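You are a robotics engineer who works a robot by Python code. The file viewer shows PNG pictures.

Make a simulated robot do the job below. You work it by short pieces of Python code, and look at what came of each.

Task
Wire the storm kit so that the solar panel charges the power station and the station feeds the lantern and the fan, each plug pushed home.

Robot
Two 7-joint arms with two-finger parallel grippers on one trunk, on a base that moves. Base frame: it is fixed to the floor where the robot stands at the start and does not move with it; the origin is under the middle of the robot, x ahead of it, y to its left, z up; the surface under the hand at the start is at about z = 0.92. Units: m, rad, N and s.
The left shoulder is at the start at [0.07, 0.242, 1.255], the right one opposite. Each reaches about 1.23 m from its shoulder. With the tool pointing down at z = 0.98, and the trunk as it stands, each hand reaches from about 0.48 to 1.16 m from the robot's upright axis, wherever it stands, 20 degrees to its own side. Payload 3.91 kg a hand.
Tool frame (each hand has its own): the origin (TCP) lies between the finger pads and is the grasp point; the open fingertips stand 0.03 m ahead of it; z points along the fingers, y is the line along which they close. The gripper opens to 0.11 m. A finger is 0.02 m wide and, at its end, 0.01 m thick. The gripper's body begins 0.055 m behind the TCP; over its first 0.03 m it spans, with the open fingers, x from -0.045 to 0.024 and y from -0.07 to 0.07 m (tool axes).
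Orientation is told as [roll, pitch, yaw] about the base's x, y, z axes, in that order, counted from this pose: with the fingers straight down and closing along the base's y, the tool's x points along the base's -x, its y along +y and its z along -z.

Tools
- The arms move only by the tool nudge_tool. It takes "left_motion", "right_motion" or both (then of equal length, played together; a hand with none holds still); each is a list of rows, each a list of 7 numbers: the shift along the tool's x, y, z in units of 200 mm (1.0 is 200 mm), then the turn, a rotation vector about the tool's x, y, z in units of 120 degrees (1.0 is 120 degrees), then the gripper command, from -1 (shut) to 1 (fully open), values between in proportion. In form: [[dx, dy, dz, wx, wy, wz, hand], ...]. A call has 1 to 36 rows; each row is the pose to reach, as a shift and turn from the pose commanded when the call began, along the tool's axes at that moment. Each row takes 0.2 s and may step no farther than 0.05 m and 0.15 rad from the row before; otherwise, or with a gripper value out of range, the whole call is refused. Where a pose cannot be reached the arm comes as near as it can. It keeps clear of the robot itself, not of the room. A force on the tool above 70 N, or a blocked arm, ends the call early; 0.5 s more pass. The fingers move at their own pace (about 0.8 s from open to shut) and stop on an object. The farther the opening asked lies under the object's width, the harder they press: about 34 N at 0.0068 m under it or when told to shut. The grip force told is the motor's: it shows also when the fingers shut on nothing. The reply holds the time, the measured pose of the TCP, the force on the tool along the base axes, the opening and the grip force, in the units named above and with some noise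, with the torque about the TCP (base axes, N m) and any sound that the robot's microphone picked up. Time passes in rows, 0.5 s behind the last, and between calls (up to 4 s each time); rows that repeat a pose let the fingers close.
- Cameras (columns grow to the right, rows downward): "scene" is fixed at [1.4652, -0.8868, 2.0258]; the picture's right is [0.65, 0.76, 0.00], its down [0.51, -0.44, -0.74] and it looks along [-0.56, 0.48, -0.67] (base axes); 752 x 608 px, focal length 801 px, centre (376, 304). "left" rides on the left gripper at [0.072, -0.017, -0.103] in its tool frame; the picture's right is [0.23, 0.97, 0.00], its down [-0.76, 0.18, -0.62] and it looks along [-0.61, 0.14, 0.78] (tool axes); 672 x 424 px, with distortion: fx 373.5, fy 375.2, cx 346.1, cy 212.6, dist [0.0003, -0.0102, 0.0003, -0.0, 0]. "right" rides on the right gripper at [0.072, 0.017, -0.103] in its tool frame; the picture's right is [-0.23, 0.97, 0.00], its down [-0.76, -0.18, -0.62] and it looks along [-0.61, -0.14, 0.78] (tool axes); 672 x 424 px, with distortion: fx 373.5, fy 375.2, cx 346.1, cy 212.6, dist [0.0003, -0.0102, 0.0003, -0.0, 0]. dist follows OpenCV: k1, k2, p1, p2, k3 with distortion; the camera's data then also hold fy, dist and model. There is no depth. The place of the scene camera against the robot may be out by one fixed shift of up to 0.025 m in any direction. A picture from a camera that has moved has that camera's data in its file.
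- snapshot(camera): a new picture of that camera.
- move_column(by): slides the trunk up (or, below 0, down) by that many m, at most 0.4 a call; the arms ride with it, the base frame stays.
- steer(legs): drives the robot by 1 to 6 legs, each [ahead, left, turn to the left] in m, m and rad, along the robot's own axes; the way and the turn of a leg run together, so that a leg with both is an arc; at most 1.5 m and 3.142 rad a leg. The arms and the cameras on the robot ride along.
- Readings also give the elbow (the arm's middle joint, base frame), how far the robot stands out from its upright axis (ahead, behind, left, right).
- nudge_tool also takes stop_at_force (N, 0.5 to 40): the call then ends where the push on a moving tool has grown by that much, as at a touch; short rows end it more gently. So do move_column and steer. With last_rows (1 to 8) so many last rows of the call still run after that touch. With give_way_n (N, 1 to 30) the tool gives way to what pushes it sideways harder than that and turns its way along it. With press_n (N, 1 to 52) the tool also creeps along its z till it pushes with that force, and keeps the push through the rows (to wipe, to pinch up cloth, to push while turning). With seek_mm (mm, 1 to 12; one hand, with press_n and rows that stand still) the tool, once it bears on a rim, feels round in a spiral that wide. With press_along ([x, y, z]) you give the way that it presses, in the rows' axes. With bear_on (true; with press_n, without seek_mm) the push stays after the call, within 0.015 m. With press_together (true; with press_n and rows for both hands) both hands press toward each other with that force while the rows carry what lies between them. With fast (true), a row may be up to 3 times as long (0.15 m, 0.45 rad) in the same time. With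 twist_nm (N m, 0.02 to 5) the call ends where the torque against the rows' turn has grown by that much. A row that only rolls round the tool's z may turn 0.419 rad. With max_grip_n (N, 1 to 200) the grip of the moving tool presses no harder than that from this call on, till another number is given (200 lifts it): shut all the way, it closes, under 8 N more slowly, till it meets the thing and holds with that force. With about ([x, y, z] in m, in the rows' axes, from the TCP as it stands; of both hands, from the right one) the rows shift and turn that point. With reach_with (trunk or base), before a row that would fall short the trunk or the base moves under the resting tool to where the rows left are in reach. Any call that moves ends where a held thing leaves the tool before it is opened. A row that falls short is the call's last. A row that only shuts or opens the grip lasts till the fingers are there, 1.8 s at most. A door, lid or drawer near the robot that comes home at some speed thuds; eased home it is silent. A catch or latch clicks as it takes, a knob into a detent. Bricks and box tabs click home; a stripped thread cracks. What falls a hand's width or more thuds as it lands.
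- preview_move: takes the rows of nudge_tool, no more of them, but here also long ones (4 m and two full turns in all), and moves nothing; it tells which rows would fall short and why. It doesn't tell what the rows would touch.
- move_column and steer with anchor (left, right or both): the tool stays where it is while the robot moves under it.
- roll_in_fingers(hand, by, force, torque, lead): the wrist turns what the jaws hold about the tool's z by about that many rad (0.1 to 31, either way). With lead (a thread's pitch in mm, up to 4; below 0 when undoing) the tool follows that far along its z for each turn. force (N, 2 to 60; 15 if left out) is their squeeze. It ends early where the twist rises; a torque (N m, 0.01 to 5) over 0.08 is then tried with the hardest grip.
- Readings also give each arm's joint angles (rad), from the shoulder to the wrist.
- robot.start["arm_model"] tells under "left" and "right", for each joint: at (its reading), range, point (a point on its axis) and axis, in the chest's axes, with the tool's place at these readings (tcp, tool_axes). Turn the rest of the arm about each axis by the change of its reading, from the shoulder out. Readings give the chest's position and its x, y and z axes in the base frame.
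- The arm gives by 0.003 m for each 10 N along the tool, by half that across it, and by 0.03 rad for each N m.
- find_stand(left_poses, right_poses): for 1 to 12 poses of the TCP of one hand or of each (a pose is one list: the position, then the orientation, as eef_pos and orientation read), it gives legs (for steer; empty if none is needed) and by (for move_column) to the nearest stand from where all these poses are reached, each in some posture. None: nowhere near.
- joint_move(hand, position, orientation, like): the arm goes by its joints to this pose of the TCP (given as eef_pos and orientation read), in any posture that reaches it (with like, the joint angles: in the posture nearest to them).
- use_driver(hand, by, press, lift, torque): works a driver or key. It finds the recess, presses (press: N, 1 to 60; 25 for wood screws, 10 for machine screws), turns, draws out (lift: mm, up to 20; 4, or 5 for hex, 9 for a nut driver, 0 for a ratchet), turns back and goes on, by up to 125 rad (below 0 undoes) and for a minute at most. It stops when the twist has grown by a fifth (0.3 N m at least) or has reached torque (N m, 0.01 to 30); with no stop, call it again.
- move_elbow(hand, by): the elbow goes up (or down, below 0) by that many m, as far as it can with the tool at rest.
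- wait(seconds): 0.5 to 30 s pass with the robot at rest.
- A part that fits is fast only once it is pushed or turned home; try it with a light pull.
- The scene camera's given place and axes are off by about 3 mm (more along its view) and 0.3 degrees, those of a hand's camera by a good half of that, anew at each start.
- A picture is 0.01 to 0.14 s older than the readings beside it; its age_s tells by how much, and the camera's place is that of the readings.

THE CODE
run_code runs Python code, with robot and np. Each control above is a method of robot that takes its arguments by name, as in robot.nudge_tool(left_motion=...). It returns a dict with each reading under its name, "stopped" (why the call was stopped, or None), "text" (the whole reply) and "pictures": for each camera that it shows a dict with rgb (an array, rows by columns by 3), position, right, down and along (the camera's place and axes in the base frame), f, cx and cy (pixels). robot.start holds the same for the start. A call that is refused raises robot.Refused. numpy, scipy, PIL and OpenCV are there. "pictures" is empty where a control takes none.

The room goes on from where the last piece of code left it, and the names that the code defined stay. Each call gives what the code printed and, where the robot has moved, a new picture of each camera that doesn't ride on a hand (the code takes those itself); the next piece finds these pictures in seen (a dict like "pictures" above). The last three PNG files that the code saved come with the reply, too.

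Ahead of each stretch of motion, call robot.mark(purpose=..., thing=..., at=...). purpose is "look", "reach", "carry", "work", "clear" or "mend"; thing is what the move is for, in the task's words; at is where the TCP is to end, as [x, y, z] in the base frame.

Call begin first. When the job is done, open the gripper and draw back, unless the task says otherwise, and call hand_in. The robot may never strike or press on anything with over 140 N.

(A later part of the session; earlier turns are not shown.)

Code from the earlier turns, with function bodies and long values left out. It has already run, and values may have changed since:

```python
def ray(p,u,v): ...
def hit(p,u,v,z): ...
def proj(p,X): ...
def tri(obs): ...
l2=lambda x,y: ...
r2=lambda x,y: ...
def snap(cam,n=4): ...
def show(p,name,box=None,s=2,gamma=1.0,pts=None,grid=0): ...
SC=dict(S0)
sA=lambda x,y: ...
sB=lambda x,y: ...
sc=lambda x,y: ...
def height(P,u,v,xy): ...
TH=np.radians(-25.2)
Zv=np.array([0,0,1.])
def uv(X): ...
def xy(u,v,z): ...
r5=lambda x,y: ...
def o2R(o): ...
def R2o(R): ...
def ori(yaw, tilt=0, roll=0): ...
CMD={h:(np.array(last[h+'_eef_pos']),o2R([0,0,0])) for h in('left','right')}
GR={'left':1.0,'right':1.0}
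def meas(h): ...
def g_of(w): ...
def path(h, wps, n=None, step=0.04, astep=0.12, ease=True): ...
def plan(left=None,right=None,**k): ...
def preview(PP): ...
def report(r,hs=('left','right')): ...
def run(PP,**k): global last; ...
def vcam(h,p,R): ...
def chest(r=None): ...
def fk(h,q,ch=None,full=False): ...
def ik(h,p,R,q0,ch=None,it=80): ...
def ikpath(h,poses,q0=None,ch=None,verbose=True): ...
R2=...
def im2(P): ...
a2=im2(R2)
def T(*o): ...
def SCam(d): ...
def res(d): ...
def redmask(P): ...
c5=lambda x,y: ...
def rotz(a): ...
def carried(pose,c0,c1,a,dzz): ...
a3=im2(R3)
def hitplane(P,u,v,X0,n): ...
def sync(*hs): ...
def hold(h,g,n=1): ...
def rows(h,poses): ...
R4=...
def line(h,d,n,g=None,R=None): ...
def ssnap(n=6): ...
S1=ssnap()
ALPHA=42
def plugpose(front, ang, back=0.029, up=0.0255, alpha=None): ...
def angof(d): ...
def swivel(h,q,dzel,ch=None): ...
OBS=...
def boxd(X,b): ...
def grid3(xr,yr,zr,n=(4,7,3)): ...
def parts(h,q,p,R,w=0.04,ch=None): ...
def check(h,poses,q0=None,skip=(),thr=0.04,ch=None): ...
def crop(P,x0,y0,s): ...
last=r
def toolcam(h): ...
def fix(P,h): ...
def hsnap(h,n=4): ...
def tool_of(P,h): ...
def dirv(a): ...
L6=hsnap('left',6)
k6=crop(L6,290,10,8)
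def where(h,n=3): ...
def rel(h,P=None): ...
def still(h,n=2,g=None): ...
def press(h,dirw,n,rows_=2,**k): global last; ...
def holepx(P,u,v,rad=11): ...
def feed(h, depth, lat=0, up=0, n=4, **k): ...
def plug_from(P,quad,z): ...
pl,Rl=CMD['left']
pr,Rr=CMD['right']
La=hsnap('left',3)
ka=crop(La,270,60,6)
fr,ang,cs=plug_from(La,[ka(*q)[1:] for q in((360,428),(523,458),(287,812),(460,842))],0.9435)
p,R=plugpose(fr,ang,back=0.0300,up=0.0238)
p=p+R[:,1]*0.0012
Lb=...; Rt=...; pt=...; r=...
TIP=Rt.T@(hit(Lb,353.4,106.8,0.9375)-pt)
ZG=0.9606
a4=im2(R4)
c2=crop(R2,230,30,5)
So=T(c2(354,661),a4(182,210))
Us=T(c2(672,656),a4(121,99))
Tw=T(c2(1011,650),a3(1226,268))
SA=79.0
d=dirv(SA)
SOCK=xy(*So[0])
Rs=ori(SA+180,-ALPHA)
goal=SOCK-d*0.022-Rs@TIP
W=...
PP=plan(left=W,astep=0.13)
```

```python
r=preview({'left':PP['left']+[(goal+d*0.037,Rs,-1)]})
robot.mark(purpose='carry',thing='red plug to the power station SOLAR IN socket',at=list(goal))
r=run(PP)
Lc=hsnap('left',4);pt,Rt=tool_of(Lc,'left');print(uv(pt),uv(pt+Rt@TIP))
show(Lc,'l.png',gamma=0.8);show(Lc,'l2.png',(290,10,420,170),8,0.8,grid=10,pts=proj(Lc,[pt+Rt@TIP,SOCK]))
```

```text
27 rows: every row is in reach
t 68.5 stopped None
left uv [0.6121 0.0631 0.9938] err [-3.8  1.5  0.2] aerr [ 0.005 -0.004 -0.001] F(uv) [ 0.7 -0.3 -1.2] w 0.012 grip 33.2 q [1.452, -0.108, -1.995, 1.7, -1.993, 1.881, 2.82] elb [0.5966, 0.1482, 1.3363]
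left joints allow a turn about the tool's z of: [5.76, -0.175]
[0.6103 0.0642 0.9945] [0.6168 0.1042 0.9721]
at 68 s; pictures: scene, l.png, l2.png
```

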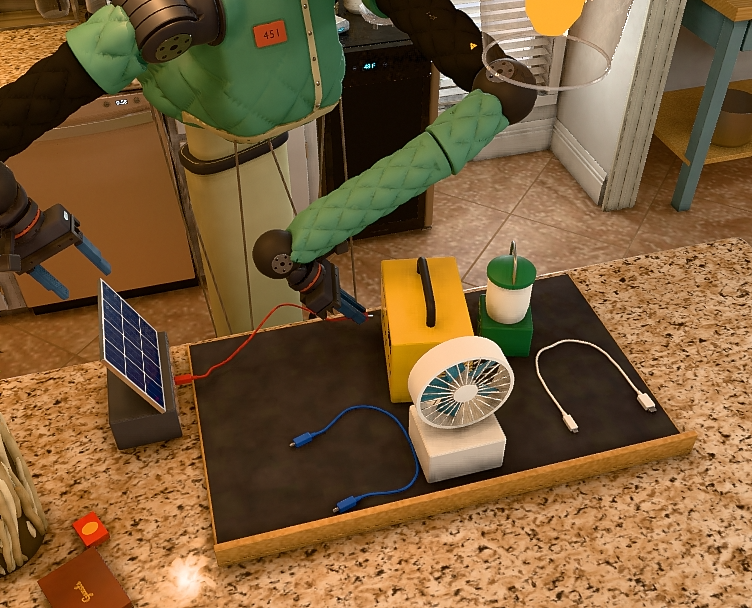

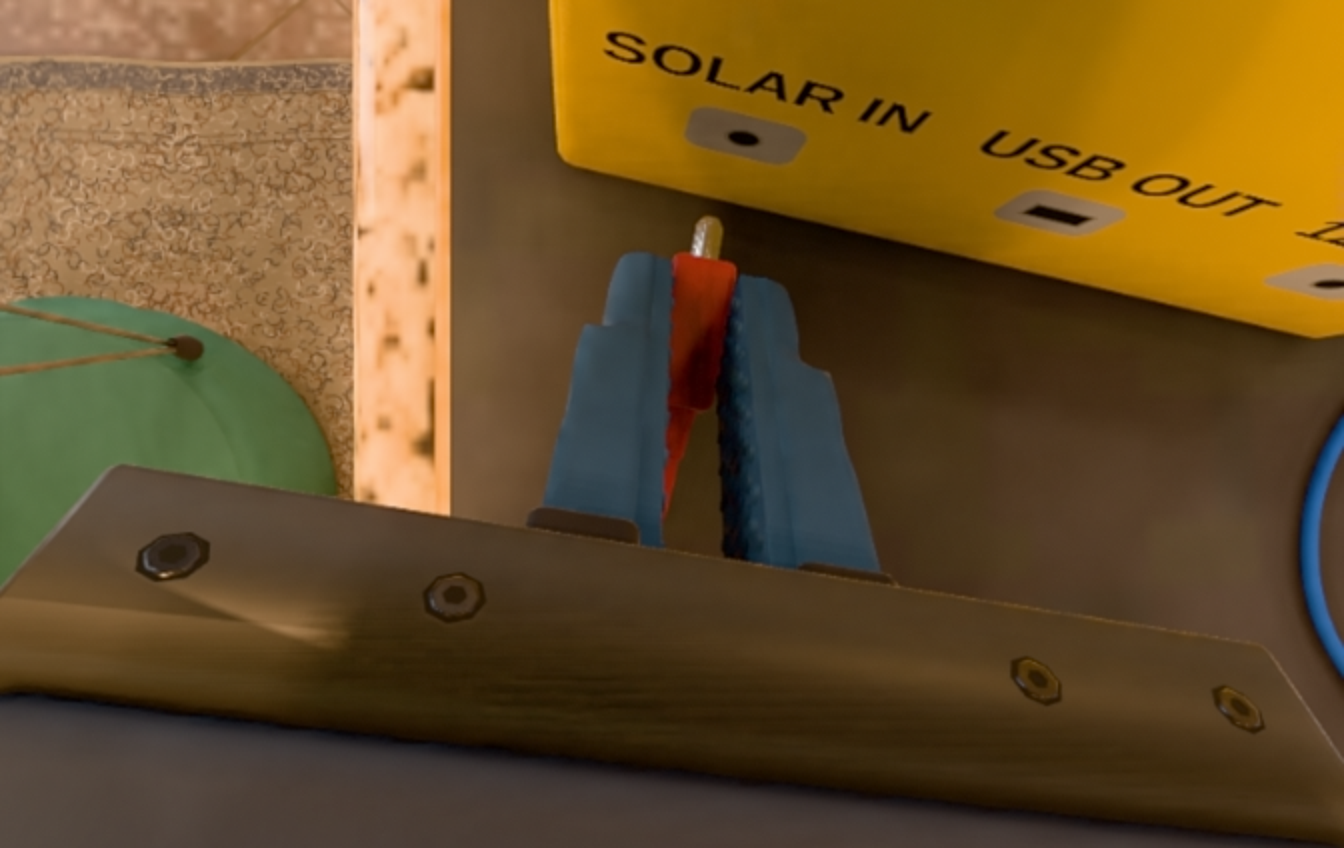

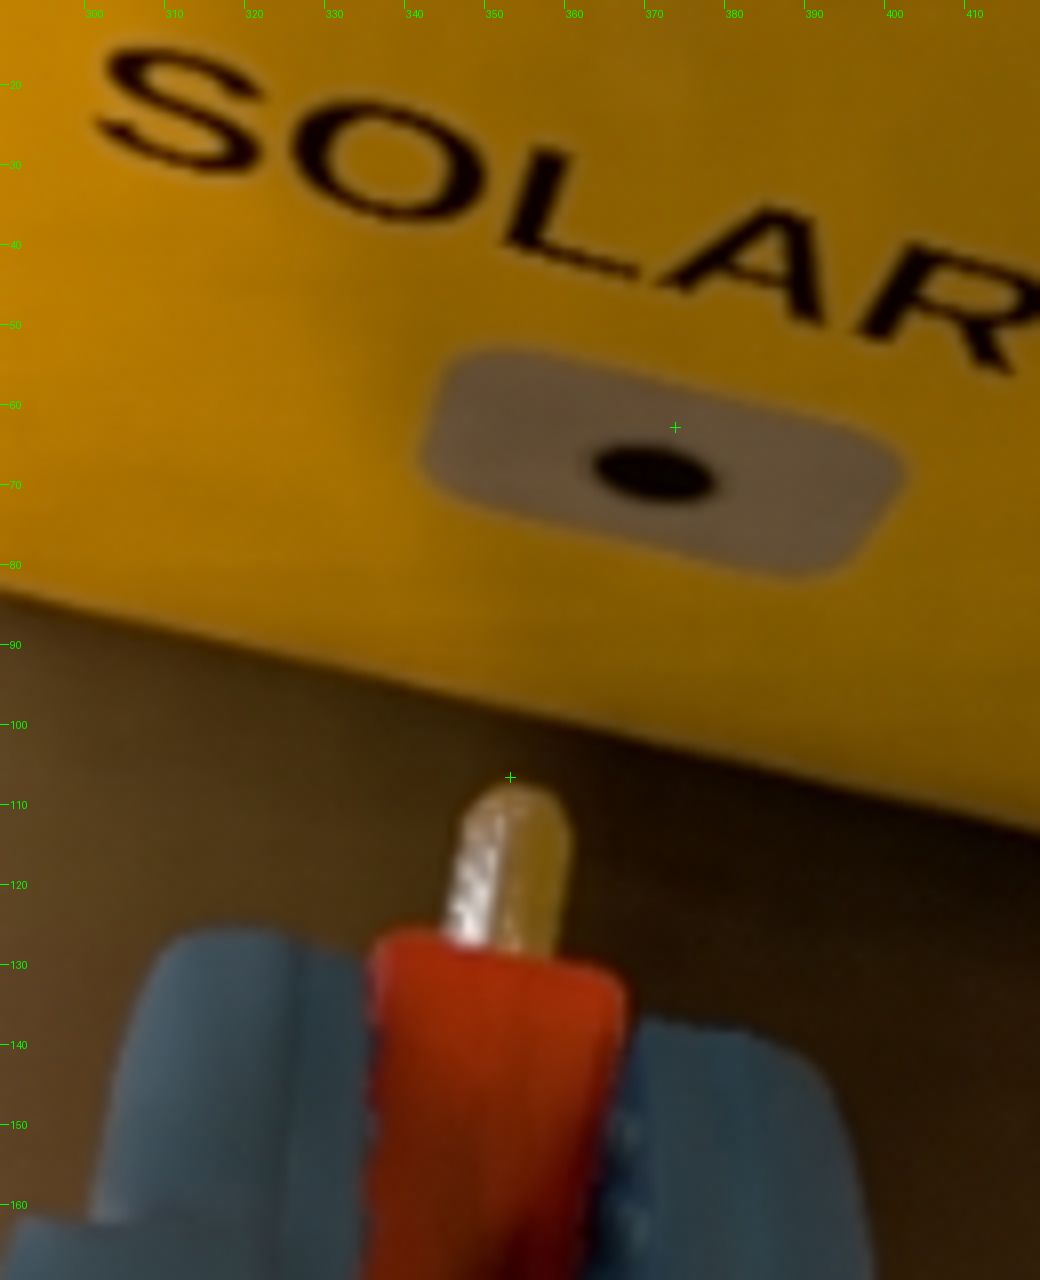

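```python
kc=crop(Lc,290,10,8)
e1,e2=[hit(*q,0.9305) for q in(kc(20,594),im2(Lc)(1290,333))];print(uv(e1),uv(e2),angof(e2-e1)+90)
nrm=np.cross(Zv,e2-e1);nrm/=np.linalg.norm(nrm)
H=hitplane(*kc(655,474),e1,nrm);print('hole',uv(H),'usb',uv(hitplane(*im2(Lc)(1057,215),e1,nrm)),'12',uv(hitplane(*im2(Lc)(1330,284),e1,nrm)))
print('plate',[uv(hitplane(*kc(*q),e1,nrm)) for q in((428,410),(885,520),(680,379),(632,536))])
print('tri',T(kc(655,474),a4(182,210),c2(354,661)),T(im2(Lc)(1057,215),a4(121,99),c2(672,656)))
tipw=hit(*kc(520,782),(pt+Rt@TIP)[2]);print('tip',uv(tipw),'plug dir',angof(hit(*im2(Lc)(737,267),tipw[2]+.005)-hit(*im2(Lc)(714,400),tipw[2]+.005)),'tool',angof(Rt[:,2]),'tilt',np.degrees(np.arccos(-Rt[2,2])))
# same at the panel
e1p,e2p=[hit(*im2(L6)(*q),0.919) for q in((285,118),(1050,291))];n_=np.cross(Zv,e1p-e2p);n_/=np.linalg.norm(n_)
print('panel plate',[uv(hitplane(*k6(*q),e1p,n_)) for q in((326,470),(808,580),(585,441),(540,605))])
```

```text
[0.5925 0.1294 0.9305] [0.8003 0.0883 0.9305] 78.80885162337687
hole [0.626  0.1228 0.9669] usb [0.6994 0.1083 0.9671] 12 [0.7726 0.0938 0.9668]
plate [array([0.6136, 0.1253, 0.9678]), array([0.6384, 0.1204, 0.9681]), array([0.625 , 0.123 , 0.9774]), array([0.6265, 0.1227, 0.9591])]
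tri (array([0.6267, 0.1238, 0.9682]), [0.0016, 0.0021, 0.0016]) (array([0.6984, 0.1088, 0.9688]), [0.001, 0.001, 0.0015])
tip [0.6173 0.104  0.9721] plug dir 78.77008689668861 tool 79.03064049341738 tilt 42.251122959069804
panel plate [array([ 0.6865, -0.2761,  0.955 ]), array([ 0.6612, -0.2762,  0.9556]), array([ 0.6749, -0.2762,  0.9646]), array([ 0.6735, -0.2762,  0.945 ])]
at 68 s; pictures: none, as the robot has not moved
```

```python
def offs(P,h,hole,tip,dzh=0.0):
    pt,Rt=tool_of(P,h); z=(pt+Rt@TIP)[2]; a=hit(P,*tip,z); b=hit(P,*hole,z+dzh); e=b-a
    y=Rt[:,1]; print('gap %.1f lat(y) %.1f mm'%(e@d*1e3,e@y*1e3)); return e@d,e@y
gap,lat=offs(Lc,'left',kc(655,474)[1:],kc(520,782)[1:],0.0007)
robot.mark(purpose='work',thing='red plug into the power station SOLAR IN socket',at=list(pt+d*(gap+0.0105)+Rt[:,1]*lat))
p0,R_=CMD['left']
r=run(plan(left=[(p0+d*(gap-0.004)+R_[:,1]*lat+Zv*0.0007,R_,-1)],n=3))
Ld=hsnap('left',4);pt,Rt=tool_of(Ld,'left');print(uv(pt));show(Ld,'l2.png',(310,70,400,150),11,0.7,grid=10)
```

```text
gap 17.3 lat(y) 4.1 mm
t 69.3 stopped None
left uv [0.6201 0.0757 0.9946] err [-2.4  1.2  0.3] aerr [ 0.005 -0.004 -0.001] F(uv) [-0.9 -0.2  0.8] w 0.012 grip 34.2 q [1.459, -0.093, -1.998, 1.695, -2.0, 1.871, 2.801] elb [0.6011, 0.1599, 1.343]
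left joints allow a turn about the tool's z of: [5.76, -0.175]
[0.6204 0.0759 0.9938]
at 69 s; pictures: scene, l2.png
```

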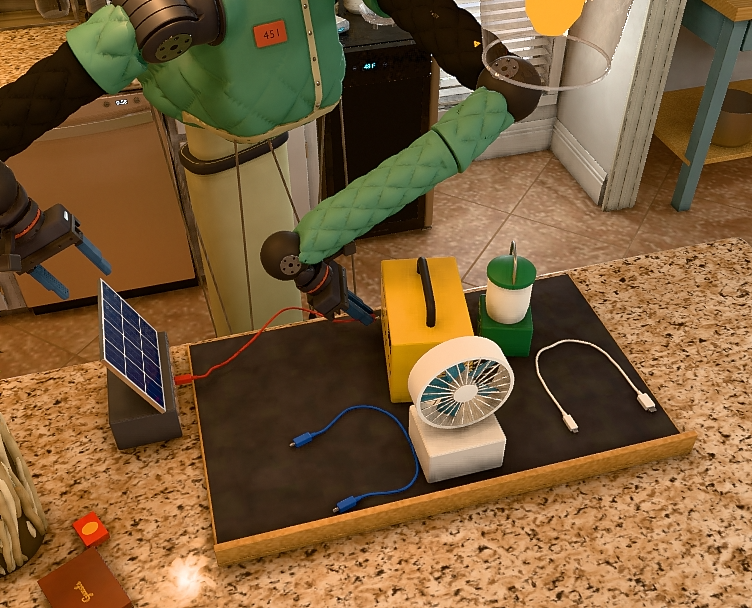

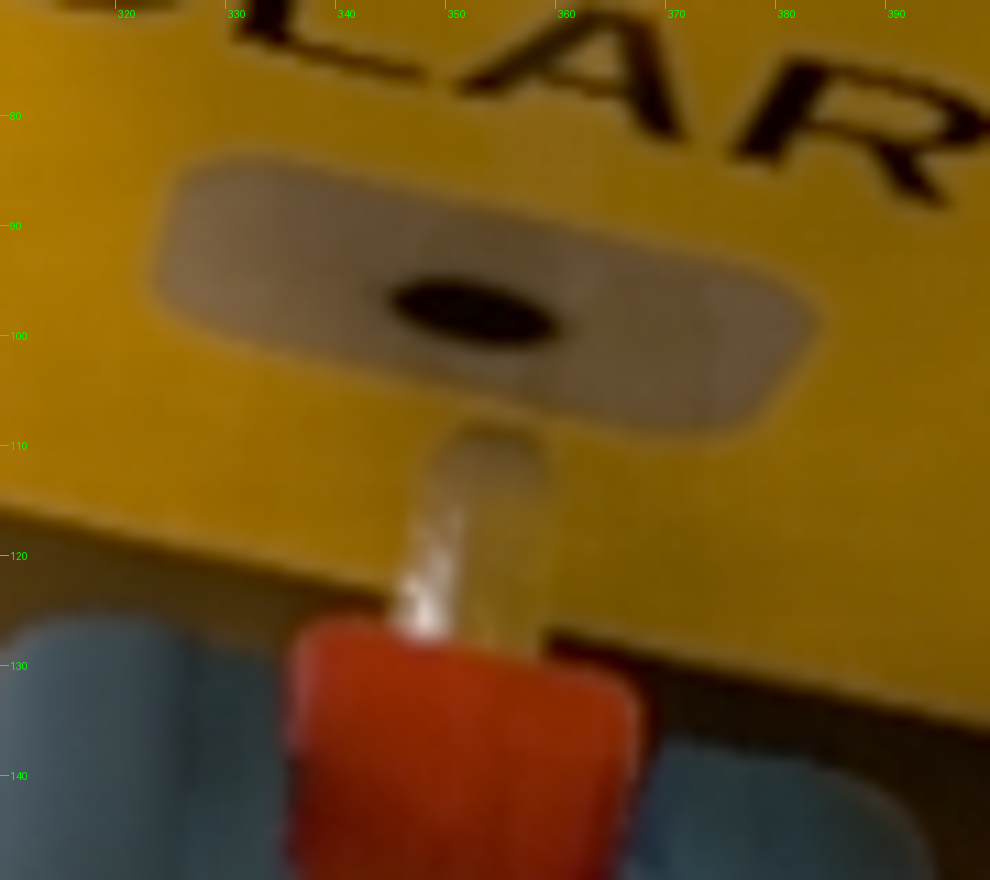

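```python
kd=crop(Ld,310,70,11)
gap,lat=offs(Ld,'left',kd(474,314)[1:],kc(520,782)[1:])
r=feed('left',gap+0.004,lat=lat*0.9)
Le=hsnap('left',3);print(uv(tool_of(Le,'left')[0]));show(Le,'l2.png',(310,70,400,150),11,0.7,grid=10)
```

```text
gap 3.6 lat(y) -1.4 mm
t 70.6 stopped None
left uv [0.6194 0.0829 0.9952] err [-3.5  1.1  0.9] aerr [ 0.002  0.    -0.   ] F(uv) [-2.3 -2.4 -0.5] w 0.012 grip 34.6 q [1.461, -0.08, -1.998, 1.703, -2.002, 1.866, 2.798] elb [0.6027, 0.1644, 1.3411]
left joints allow a turn about the tool's z of: [5.76, -0.175]
axial 2.8 side(y) -1.8 up -0.5
[0.6216 0.0829 0.9935]
at 71 s; pictures: scene, l2.png
```

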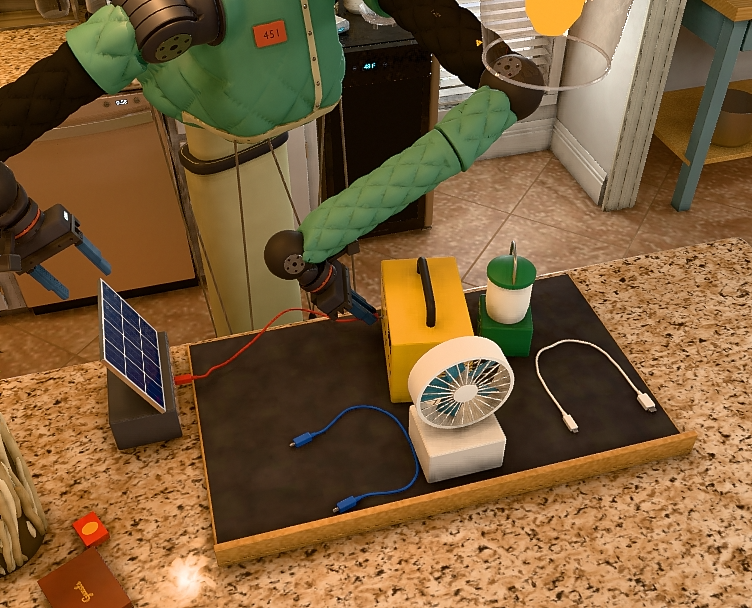

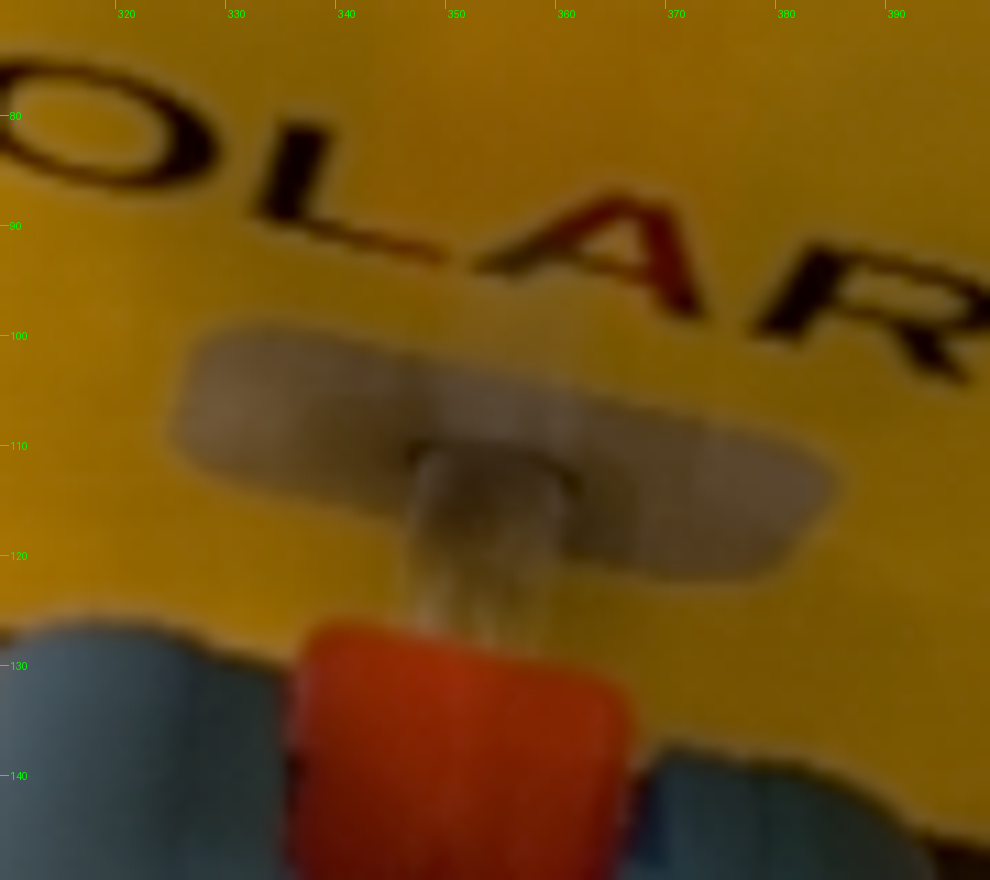

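```python
r=feed('left',0.0108,lat=-0.0004,n=5)
Le=hsnap('left',3);print(uv(tool_of(Le,'left')[0]));show(Le,'l2.png',(310,70,400,150),11,0.7,grid=10)
```

```text
t 72.1 stopped None
left uv [0.6208 0.089  0.9958] err [-5.6 -3.   1.5] aerr [0.    0.004 0.002] F(uv) [-4.5 -8.1  0.2] w 0.012 grip 34.3 q [1.464, -0.065, -1.998, 1.707, -2.005, 1.855, 2.789] elb [0.6031, 0.175, 1.3439]
left joints allow a turn about the tool's z of: [5.76, -0.175] | heard: snap
axial 8.8 side(y) -2.9 up 0.2
[0.62   0.0906 0.9952]
at 72 s; pictures: scene, l2.png
```

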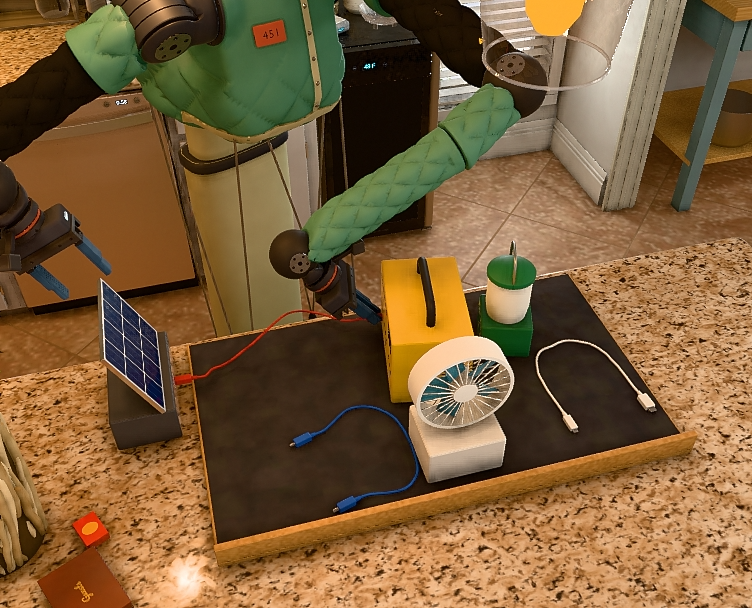

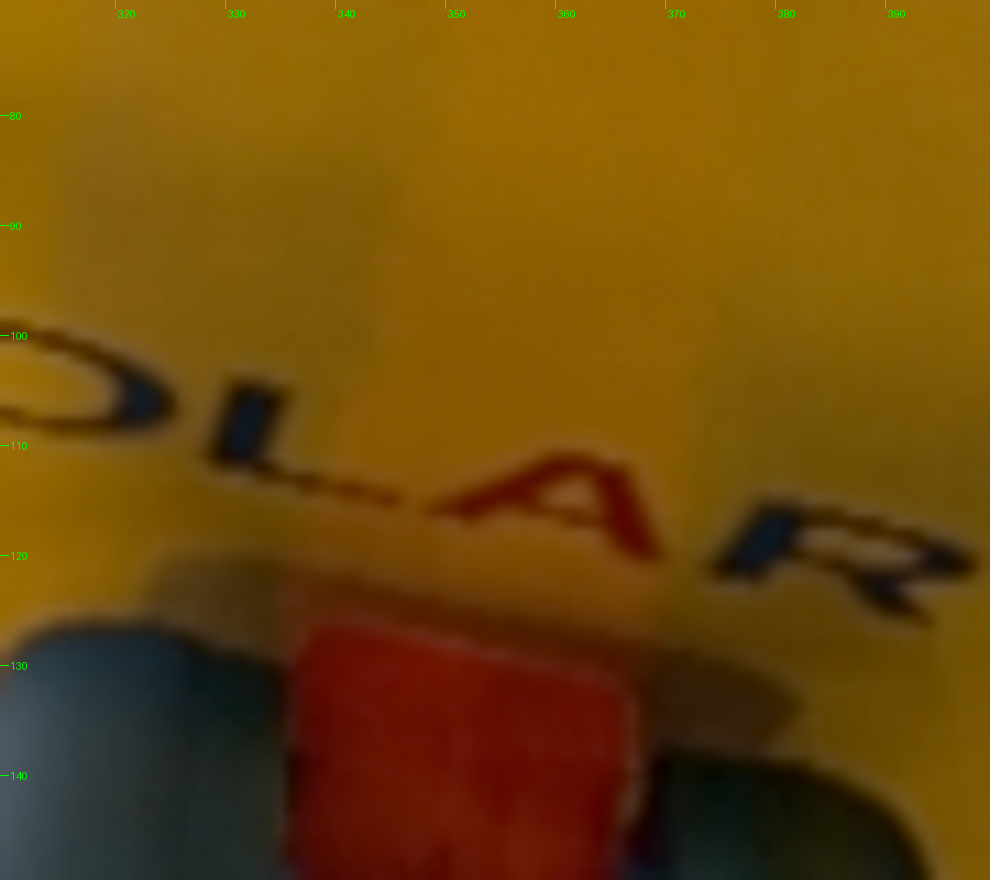

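```python
r=feed('left',-0.0042,lat=-0.0004,n=3)
Lf=hsnap('left',3);print(uv(tool_of(Lf,'left')[0]));show(Lf,'l2.png',(310,70,400,150),11,0.7,grid=10)
```

```text
t 73.2 stopped None
left uv [0.6206 0.0889 0.9956] err [-3.   0.2  1.3] aerr [ 0.003 -0.005 -0.002] F(uv) [ 1.8 -0.6 -2.2] w 0.012 grip 33.8 q [1.464, -0.068, -2.002, 1.71, -2.009, 1.861, 2.794] elb [0.6036, 0.1715, 1.3396]
left joints allow a turn about the tool's z of: [5.76, -0.175]
axial 0.2 side(y) 1.9 up -2.2
[0.6201 0.0908 0.9944]
at 73 s; pictures: scene, l2.png
```

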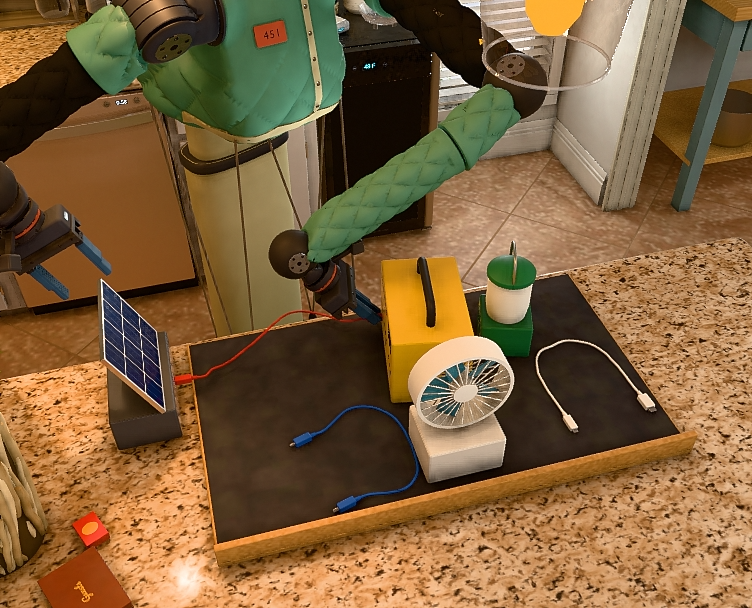

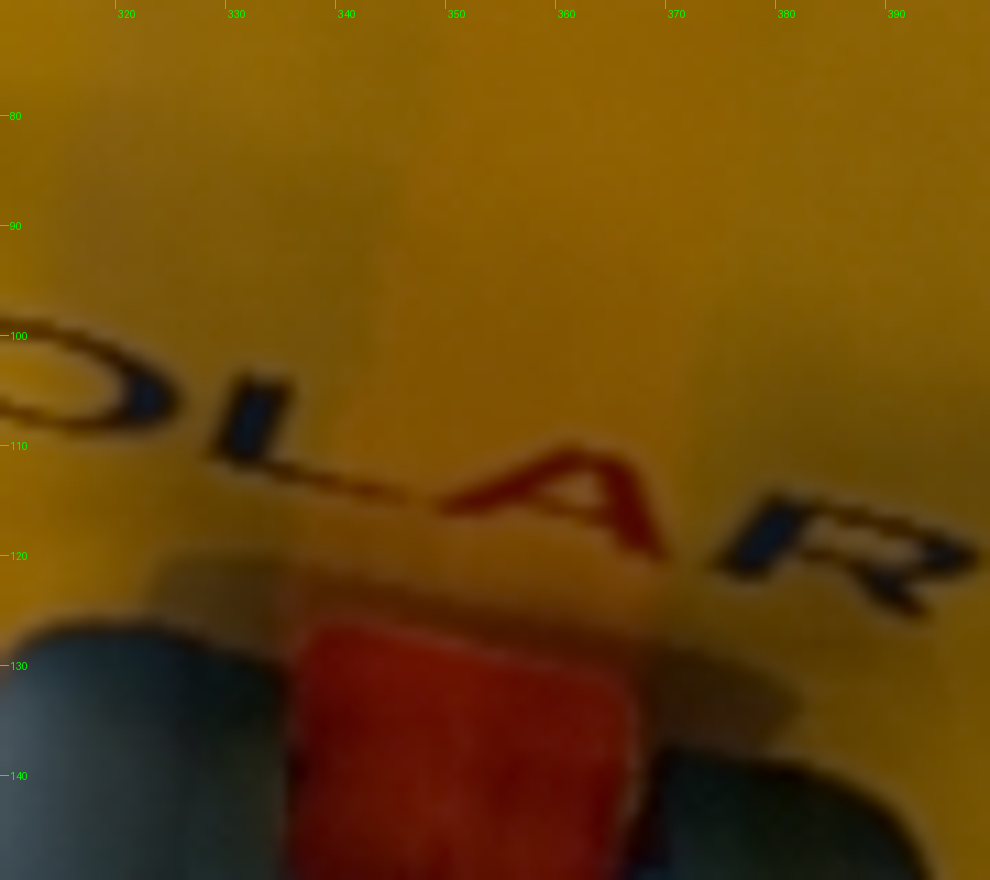

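```python
r=feed('left',-0.0014,n=1)
Lf=hsnap('left',3);print(uv(tool_of(Lf,'left')[0]));show(Lf,'l2.png',(310,70,400,150),11,0.7,grid=10)
print(r['stands out'],r['robot x, y, heading'],r['chest position'])
print('base edge',[uv(hit(*im2(Lc)(*q),z)) for q in((335,480),) for z in(0.1,0.2,0.3)])
print('handle top',T(c5(490,850),sB(858,66)),T(c5(335,1160),sB(870,150)))
show(S1,'s.png',(470,230,550,365),10,0.8,grid=10)
```

```text
t 73.9 stopped None
left uv [0.6205 0.0889 0.9955] err [-2.3  1.3  1.2] aerr [ 0.004 -0.004 -0.002] F(uv) [ 3.1  2.7 -1.8] w 0.012 grip 34.2 q [1.464, -0.07, -2.002, 1.709, -2.009, 1.862, 2.796] elb [0.6012, 0.1734, 1.3405]
left joints allow a turn about the tool's z of: [5.76, -0.175]
axial -3.2 side(y) 2.5 up -1.8
[0.6199 0.0899 0.9945]
[0.688, 0.27, 0.307, 0.807] [-0.0014, 0.0025, -0.0] [0.0097, -0.0081, 1.4142]
base edge [array([0.2815, 0.0421, 0.1   ]), array([0.3117, 0.0432, 0.2   ]), array([0.3419, 0.0442, 0.3   ])]
handle top (array([0.6716, 0.3493, 1.1415]), [0.0001, 0.0001]) (array([0.7275, 0.3279, 1.1568]), [0.0002, 0.0002])
at 74 s; pictures: scene, l2.png, s.png
```

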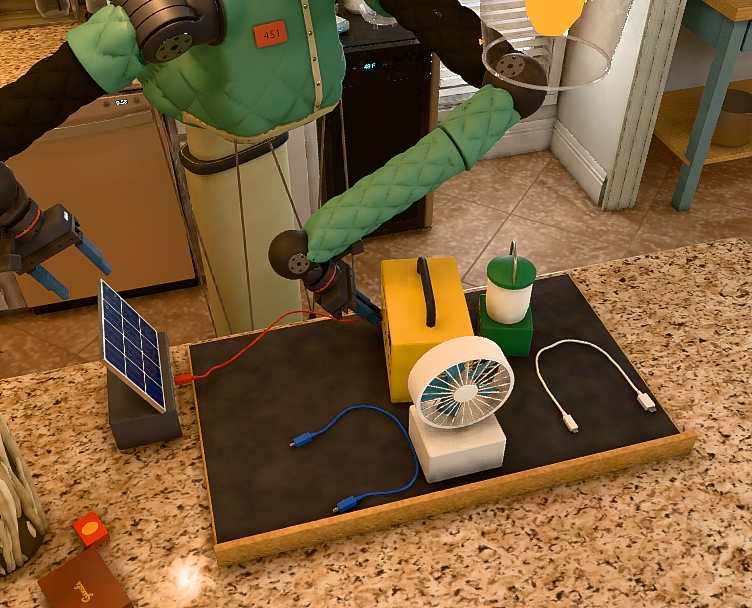

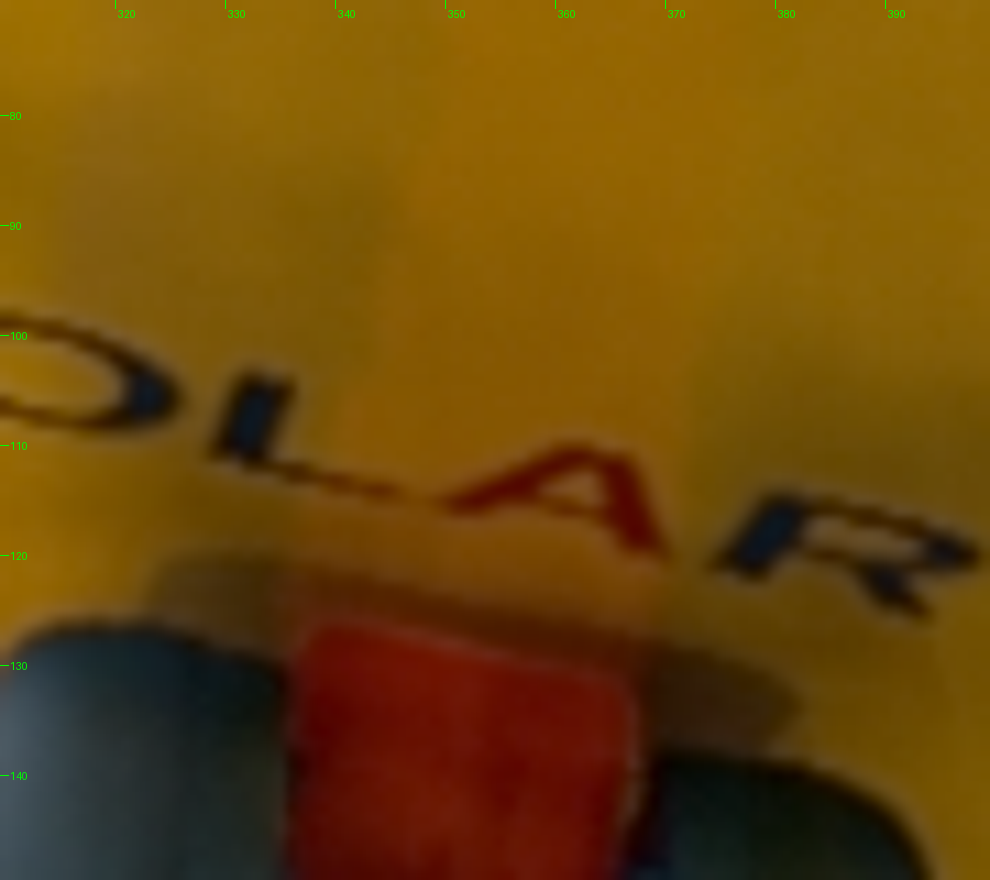

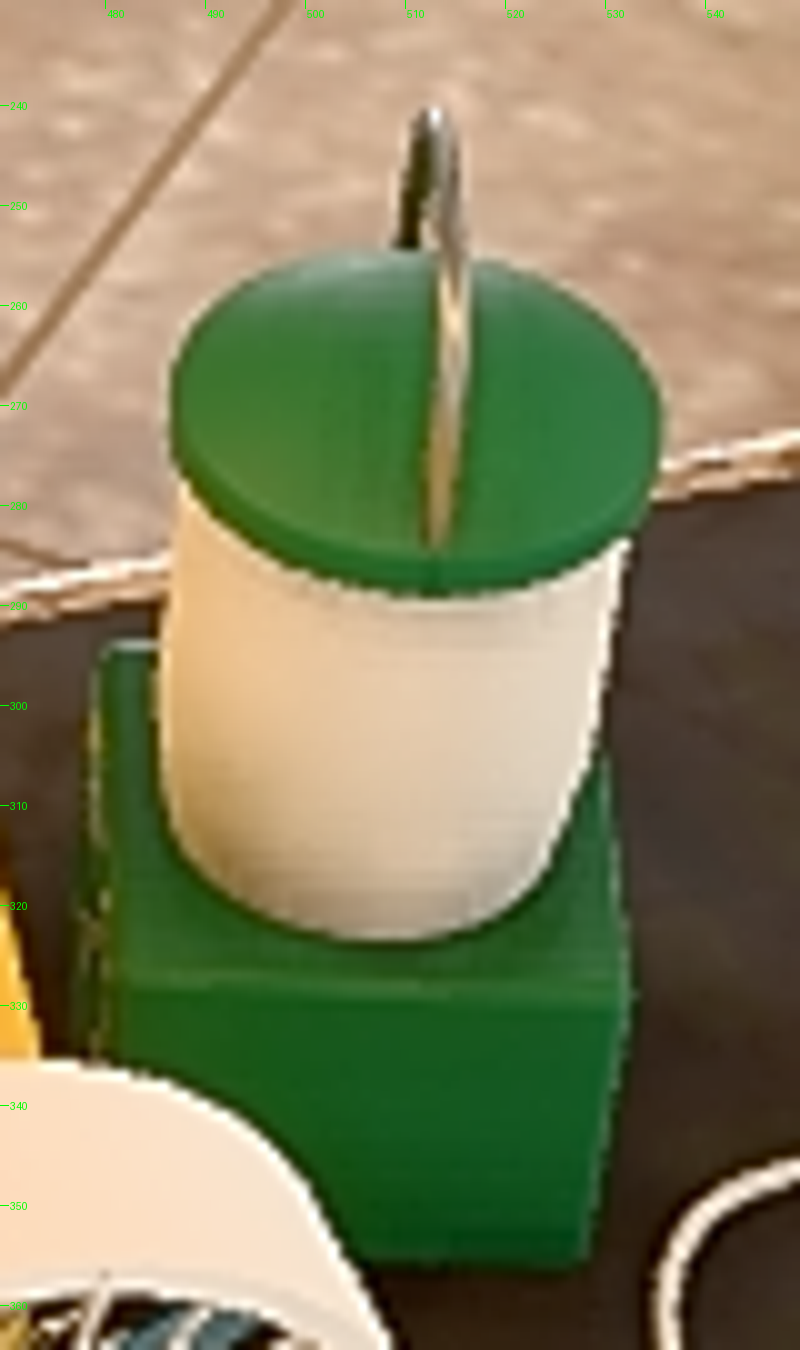

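```python
pl,Rl=CMD['left']
robot.mark(purpose='clear',thing='red plug in the power station',at=list(xy(0.62,0.02,1.2)))
r=run({'left':[(pl+d*0.0016,Rl,-1),(pl+d*0.0016,Rl,g_of(0.03))]})
def stand(u,v,hd,z=None):
    M=rotz(np.degrees(TH)+hd); c=xy(u,v,0)+M@np.array([0.011,-0.008,0]); c[2]=z or last['chest position'][2]
    return c,M@chest(robot.start)[1]
def seqposes(start,wps,step=0.04):
    old=CMD['left'],GR['left'];CMD['left']=start[:2];GR['left']=start[2] if len(start)>2 else 0
    P=path('left',wps,step=step);CMD['left'],GR['left']=old;return P
PPl=plan(left=[(pl-d*0.02+Zv*0.035,Rl,g_of(0.032)),(xy(0.60,0.03,1.14),ori(235,-35),g_of(0.032)),(xy(0.60,0.06,1.24),ori(205,-30),g_of(0.032))])
ql=check('left',PPl['left']);preview(PPl)
LANC=xy(0.7085,0.336,0);LZ=1.116
CF=xy(0.950,0.369,0.9365)
for st in((0.08,0.25,0),(0.10,0.32,0)):
    print('stand',st);ch=stand(*st);qr=np.array(last['right_joint angles'])
    s0=fk('right',qr,ch);lp=xy(0.645,0.36,LZ)
    qr=check('right',seqposes(s0,[(xy(0.62,0.05,1.27),ori(-130),1),(LANC+Zv*1.22,ori(-109.6),1),(LANC+Zv*LZ,ori(-109.6),1)]),qr,ch=ch,skip=('lantern','lhandle'))
    qr=check('right',seqposes((LANC+Zv*LZ,ori(-109.6)),[(lp+Zv*.01,ori(-40)),(lp,ori(33))]),qr,ch=ch,skip=('lantern','lhandle'))
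    O=dict(OBS);OBS['lantern']=(0.645,0.36,33,0.047,0.047,0.93,1.11);OBS['lhandle']=(0.645,0.36,33,0.05,0.075,1.11,1.36)
    s0=fk('left',ql,ch);pc=plugpose(CF,0)
    q=check('left',seqposes(s0,[(xy(0.80,0.5,1.25),ori(185,-38),0),(pc[0]+Zv*.06,pc[1],-.4),(pc[0],pc[1],-.4)])[-4:],ik('left',xy(0.80,0.5,1.25),ori(185,-38),ql,ch)[0],ch=ch,thr=0.06)
    pi_=plugpose(lp*[1,1,0]+dirv(33)*0.047+Zv*0.971,213)
    q=check('left',seqposes(pc+(-.8,),[(xy(0.88,0.41,1.03),ori(140,-42)),(xy(0.79,0.45,1.02),ori(65,-42)),(pi_[0]+dirv(33)*.03,pi_[1]),pi_]),q,ch=ch,thr=0.06)
    OBS.update(O)
```

```text
t 74.6 stopped None
left uv [0.621  0.0892 0.9971] err [-2.6  0.1  2.8] aerr [ 0.005 -0.003 -0.002] F(uv) [-0.7 -0.9 -0.6] w 0.0296 grip 0.1 q [1.464, -0.07, -2.002, 1.707, -2.007, 1.862, 2.793] elb [0.6012, 0.1734, 1.3405]
left joints allow a turn about the tool's z of: [5.76, -0.175]
left q [ 1.75  0.13 -1.74  2.06 -1.97  1.55  1.97] ikerr 0.0001 elbow [0.4284 0.5024 1.5066] {('fing', 'station'): (0.011, 0)}
12 rows: every row is in reach
stand (0.08, 0.25, 0)
right q [-1.12  2.53  0.96  2.19 -1.48  0.85  0.23] ikerr 0.1698 elbow [ 0.5757 -0.2789  1.5963] {}
right q [-1.12  2.53  0.98  2.28 -1.51  0.84 -2.16] ikerr 0.1808 elbow [ 0.5756 -0.2785  1.5971] {}
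left q [ 1.45  0.6  -2.01  1.75 -2.63  0.99  1.67] ikerr 0.0001 elbow [0.6095 0.7686 1.3417] {('fore', 'lantern'): (0.025, 3), ('fore', 'lhandle'): (0.019, 0), ('wrist', 'lantern'): (0.03, 3), ('wrist', 'lhandle'): (0.024, 0)}
left q [ 1.43  0.78 -1.92  1.76 -0.98  1.24 -1.82] ikerr 0.0002 elbow [0.5544 0.8443 1.3446] {('fore', 'lantern'): (0.026, 0), ('fore', 'lhandle'): (0.022, 0), ('wrist', 'lantern'): (0.031, 0), ('wrist', 'lhandle'): (0.027, 0), ('fing', 'lantern'): (0.001, 24), ('cam', 'lhandle'): (0.018, 24), ('cam', 'lantern'): (0.027, 24), ('body', 'lantern'): (0.048, 24)}
stand (0.1, 0.32, 0)
right q [-1.12  2.54  0.92  2.2  -1.5   0.89  0.23] ikerr 0.1119 elbow [ 0.596  -0.2093  1.5951] {}
right q [-1.12  2.54  0.94  2.3  -1.54  0.88 -2.14] ikerr 0.1234 elbow [ 0.5959 -0.2088  1.5958] {}
left q [ 1.45  0.5  -2.02  1.76 -2.63  1.07  1.74] ikerr 0.0001 elbow [0.6555 0.7891 1.3376] {('fore', 'lantern'): (0.025, 3), ('fore', 'lhandle'): (0.019, 0), ('wrist', 'lantern'): (0.03, 3), ('wrist', 'lhandle'): (0.024, 0)}
left q [ 1.43  0.69 -1.92  1.79 -0.99  1.16 -1.73] ikerr 0.0002 elbow [0.6038 0.8766 1.3401] {('fore', 'lantern'): (0.026, 0), ('fore', 'lhandle'): (0.022, 0), ('wrist', 'lantern'): (0.031, 0), ('wrist', 'lhandle'): (0.027, 0), ('fing', 'lantern'): (0.001, 24), ('cam', 'lhandle'): (0.018, 24), ('cam', 'lantern'): (0.027, 24), ('body', 'lantern'): (0.048, 24)}
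at 75 s; pictures: scene
```

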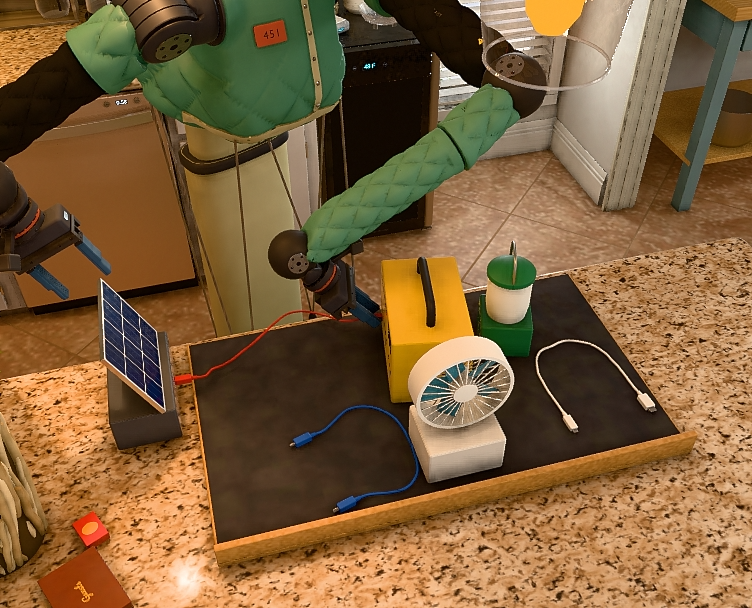

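```python
ch=stand(0.08,0.25,0)
qr0=np.array(last['right_joint angles']);print(qr0)
for seed in([1.3,0.3,-1.6,1.9,-1.5,1.3,0],[1.6,0.3,-1.6,1.9,-1.2,1.3,0]):
    q,e=ik('right',LANC+Zv*1.25,ori(-109.6),seed,ch);print(np.round(q,2),e,uv(fk('right',q,ch,True)[2][3]))
    for t in np.linspace(0,1,7):
        P_,R_,pts,_=fk('right',qr0+(q-qr0)*t,ch,True);print('   ',uv(P_),'elb',uv(pts[3]),'z',uv(R_[:,2]))
    q=check('right',seqposes((LANC+Zv*1.25,ori(-109.6)),[(LANC+Zv*LZ,ori(-109.6)),(lp+Zv*.01,ori(-40)),(lp,ori(33))]),q,ch=ch,skip=('lantern','lhandle'))
# cartesian way with the elbow first lowered
for de in(-0.1,-0.2):
    q=swivel('right',qr0,de,ch);s0=fk('right',q,ch)
    q=check('right',seqposes(s0,[(xy(0.62,0.05,1.27),ori(-130),1),(LANC+Zv*1.22,ori(-109.6),1),(LANC+Zv*LZ,ori(-109.6),1)]),q,ch=ch,skip=('lantern','lhandle'))
```

```text
[-0.613  1.     0.97   2.176 -1.452  1.775  0.693]
[ 1.63  0.38 -1.58  1.94 -1.52  1.56  0.33] 4.9602671376808915e-05 [ 0.6655 -0.1629  1.4429]
    [ 0.5    -0.3733  1.2299] elb [ 0.0144 -0.4671  1.1852] z [ 0.1831  0.384  -0.9051]
    [ 0.5781 -0.2766  1.1705] elb [ 0.1047 -0.4302  1.0944] z [ 0.1537  0.5866 -0.7953]
    [ 0.664  -0.1306  1.1636] elb [ 0.237  -0.3844  1.0474] z [ 0.0498  0.7112 -0.7013]
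    [0.7186 0.0395 1.2012] elb [ 0.387  -0.3317  1.0615] z [-0.0959  0.7179 -0.6896]
    [0.7243 0.1976 1.2463] elb [ 0.5254 -0.275   1.1407] z [-0.1986  0.5897 -0.7829]
    [0.7045 0.3061 1.262 ] elb [ 0.6247 -0.2177  1.2745] z [-0.1729  0.3376 -0.9254]
    [0.7085 0.336  1.25  ] elb [ 0.6655 -0.1629  1.4429] z [ 0.     -0.0001 -1.0001]
right q [ 1.57  0.32 -1.78  2.02 -1.67  1.38 -2.01] ikerr 0.0001 elbow [ 0.6757 -0.1298  1.4049] {}
[ 1.79  0.37 -1.76  1.94 -1.41  1.39  0.31] 7.906823717735057e-07 [ 0.6574 -0.1551  1.5228]
    [ 0.5    -0.3733  1.2299] elb [ 0.0144 -0.4671  1.1852] z [ 0.1831  0.384  -0.9051]
    [ 0.5875 -0.2633  1.1741] elb [ 0.1139 -0.4287  1.0912] z [ 0.1642  0.6149 -0.7714]
    [ 0.6768 -0.1007  1.1793] elb [ 0.2584 -0.3807  1.0492] z [ 0.0504  0.7535 -0.6556]
    [0.7222 0.0829 1.2283] elb [ 0.4176 -0.3258  1.0781] z [-0.1152  0.7583 -0.6418]
    [0.7123 0.2439 1.2717] elb [ 0.556  -0.2673  1.1791] z [-0.2276  0.6168 -0.7536]
    [0.6874 0.3385 1.2719] elb [ 0.6425 -0.2094  1.3364] z [-0.1913  0.3486 -0.9176]
    [0.7085 0.336  1.25  ] elb [ 0.6574 -0.1551  1.5228] z [ 0.     -0.     -1.0001]
right q [ 1.68  0.29 -1.9   2.02 -1.6   1.26 -2.  ] ikerr 0.0001 elbow [ 0.6774 -0.1152  1.4604] {}
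right q [ 1.12  0.35 -1.29  1.92 -1.94  1.81  0.24] ikerr 0.0002 elbow [ 0.6243 -0.1457  1.1984] {}
right q [ 1.12  0.35 -1.29  1.92 -1.94  1.81  0.24] ikerr 0.0002 elbow [ 0.6243 -0.1457  1.1984] {}
at 75 s; pictures: none, as the robot has not moved
```

```python
sync('left');pl,Rl=CMD['left']
PP=plan(left=[(pl-d*0.02+Zv*0.035,Rl,g_of(0.032)),(xy(0.575,0.05,1.16),ori(245,-38),g_of(0.032)),(xy(0.54,0.22,1.245),ori(225,-38),g_of(0.032)),(xy(0.53,0.45,1.24),ori(210,-40),g_of(0.032)),(xy(0.55,0.60,1.17),ori(205,-42),g_of(0.034))])
ql=check('left',PP['left']);r=preview(PP)
P_,R_=fk('left',ql,ch);print('after drive',uv(P_))
if 'short' not in r['text']:
    robot.mark(purpose='clear',thing='red plug in the power station',at=list(PP['left'][-1][0]))
    r=run(PP)
```

```text
left q [ 1.79  1.08 -2.06  2.13 -2.39  0.99  1.37] ikerr 0.0002 elbow [0.0198 0.782  1.4622] {('fing', 'station'): (0.013, 0)}
22 rows: every row is in reach
after drive [0.8351 0.5588 1.1677]
t 79.7 stopped None
left uv [0.5481 0.5989 1.1688] err [-2.2 -0.2 -1.2] aerr [ 0.003 -0.001  0.005] F(uv) [0.  0.  0.3] w 0.0336 grip 0.1 q [1.859, 1.07, -2.129, 2.152, -2.402, 0.983, 1.415] elb [0.3496, 0.7041, 1.4764]
left joints allow a turn about the tool's z of: [4.538, -1.745]
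at 80 s; pictures: scene
```

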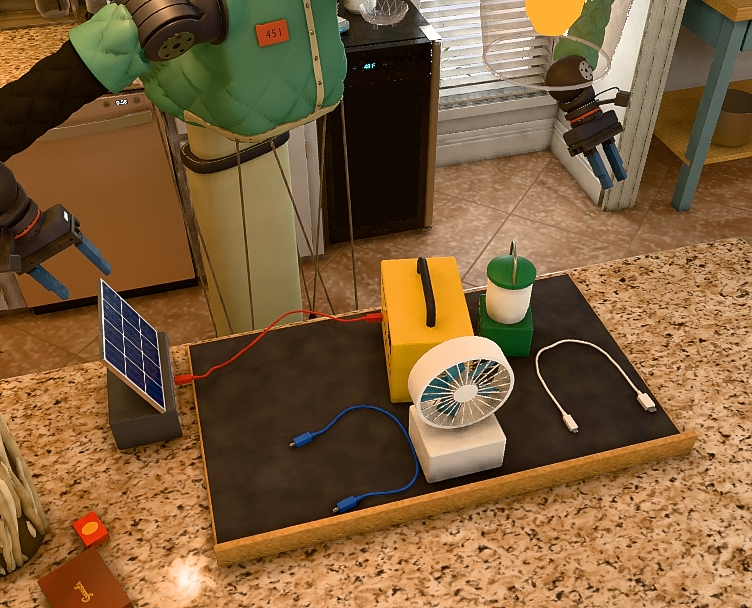

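```python
print('pillar',uv(hit(SC,620,210,0)))
robot.mark(purpose='reach',thing='lantern',at=list(LANC+Zv*1.22))
r=robot.steer(legs=[[0.134,0.228,-0.44]]);last=r;sync('left','right');report(r);print(r['robot x, y, heading'],uv(r['chest position']))
La=hsnap('left',5);show(La,'l.png',gamma=0.8)
```

```text
pillar [-0.7652  1.5864  0.    ]
t 82.2 stopped None
left uv [0.8343 0.5577 1.1684] err [0. 0. 0.] aerr [0. 0. 0.] F(uv) [ 0.5 -0.1 -0.3] w 0.0336 grip 0.0 q [1.859, 1.07, -2.129, 2.154, -2.403, 0.984, 1.417] elb [0.8034, 0.6747, 1.4752]
right uv [ 0.5051 -0.3749  1.2221] err [0. 0. 0.] aerr [0. 0. 0.] F(uv) [-0.6  1.4  0.1] w 0.0698 grip 0.0 q [-0.611, 0.998, 0.969, 2.162, -1.452, 1.777, 0.681] elb [-0.1856, -0.42, 1.1835]

[0.1793, 0.1919, -0.446] [0.0895 0.2524 1.413 ]
at 82 s; pictures: scene, l.png
```

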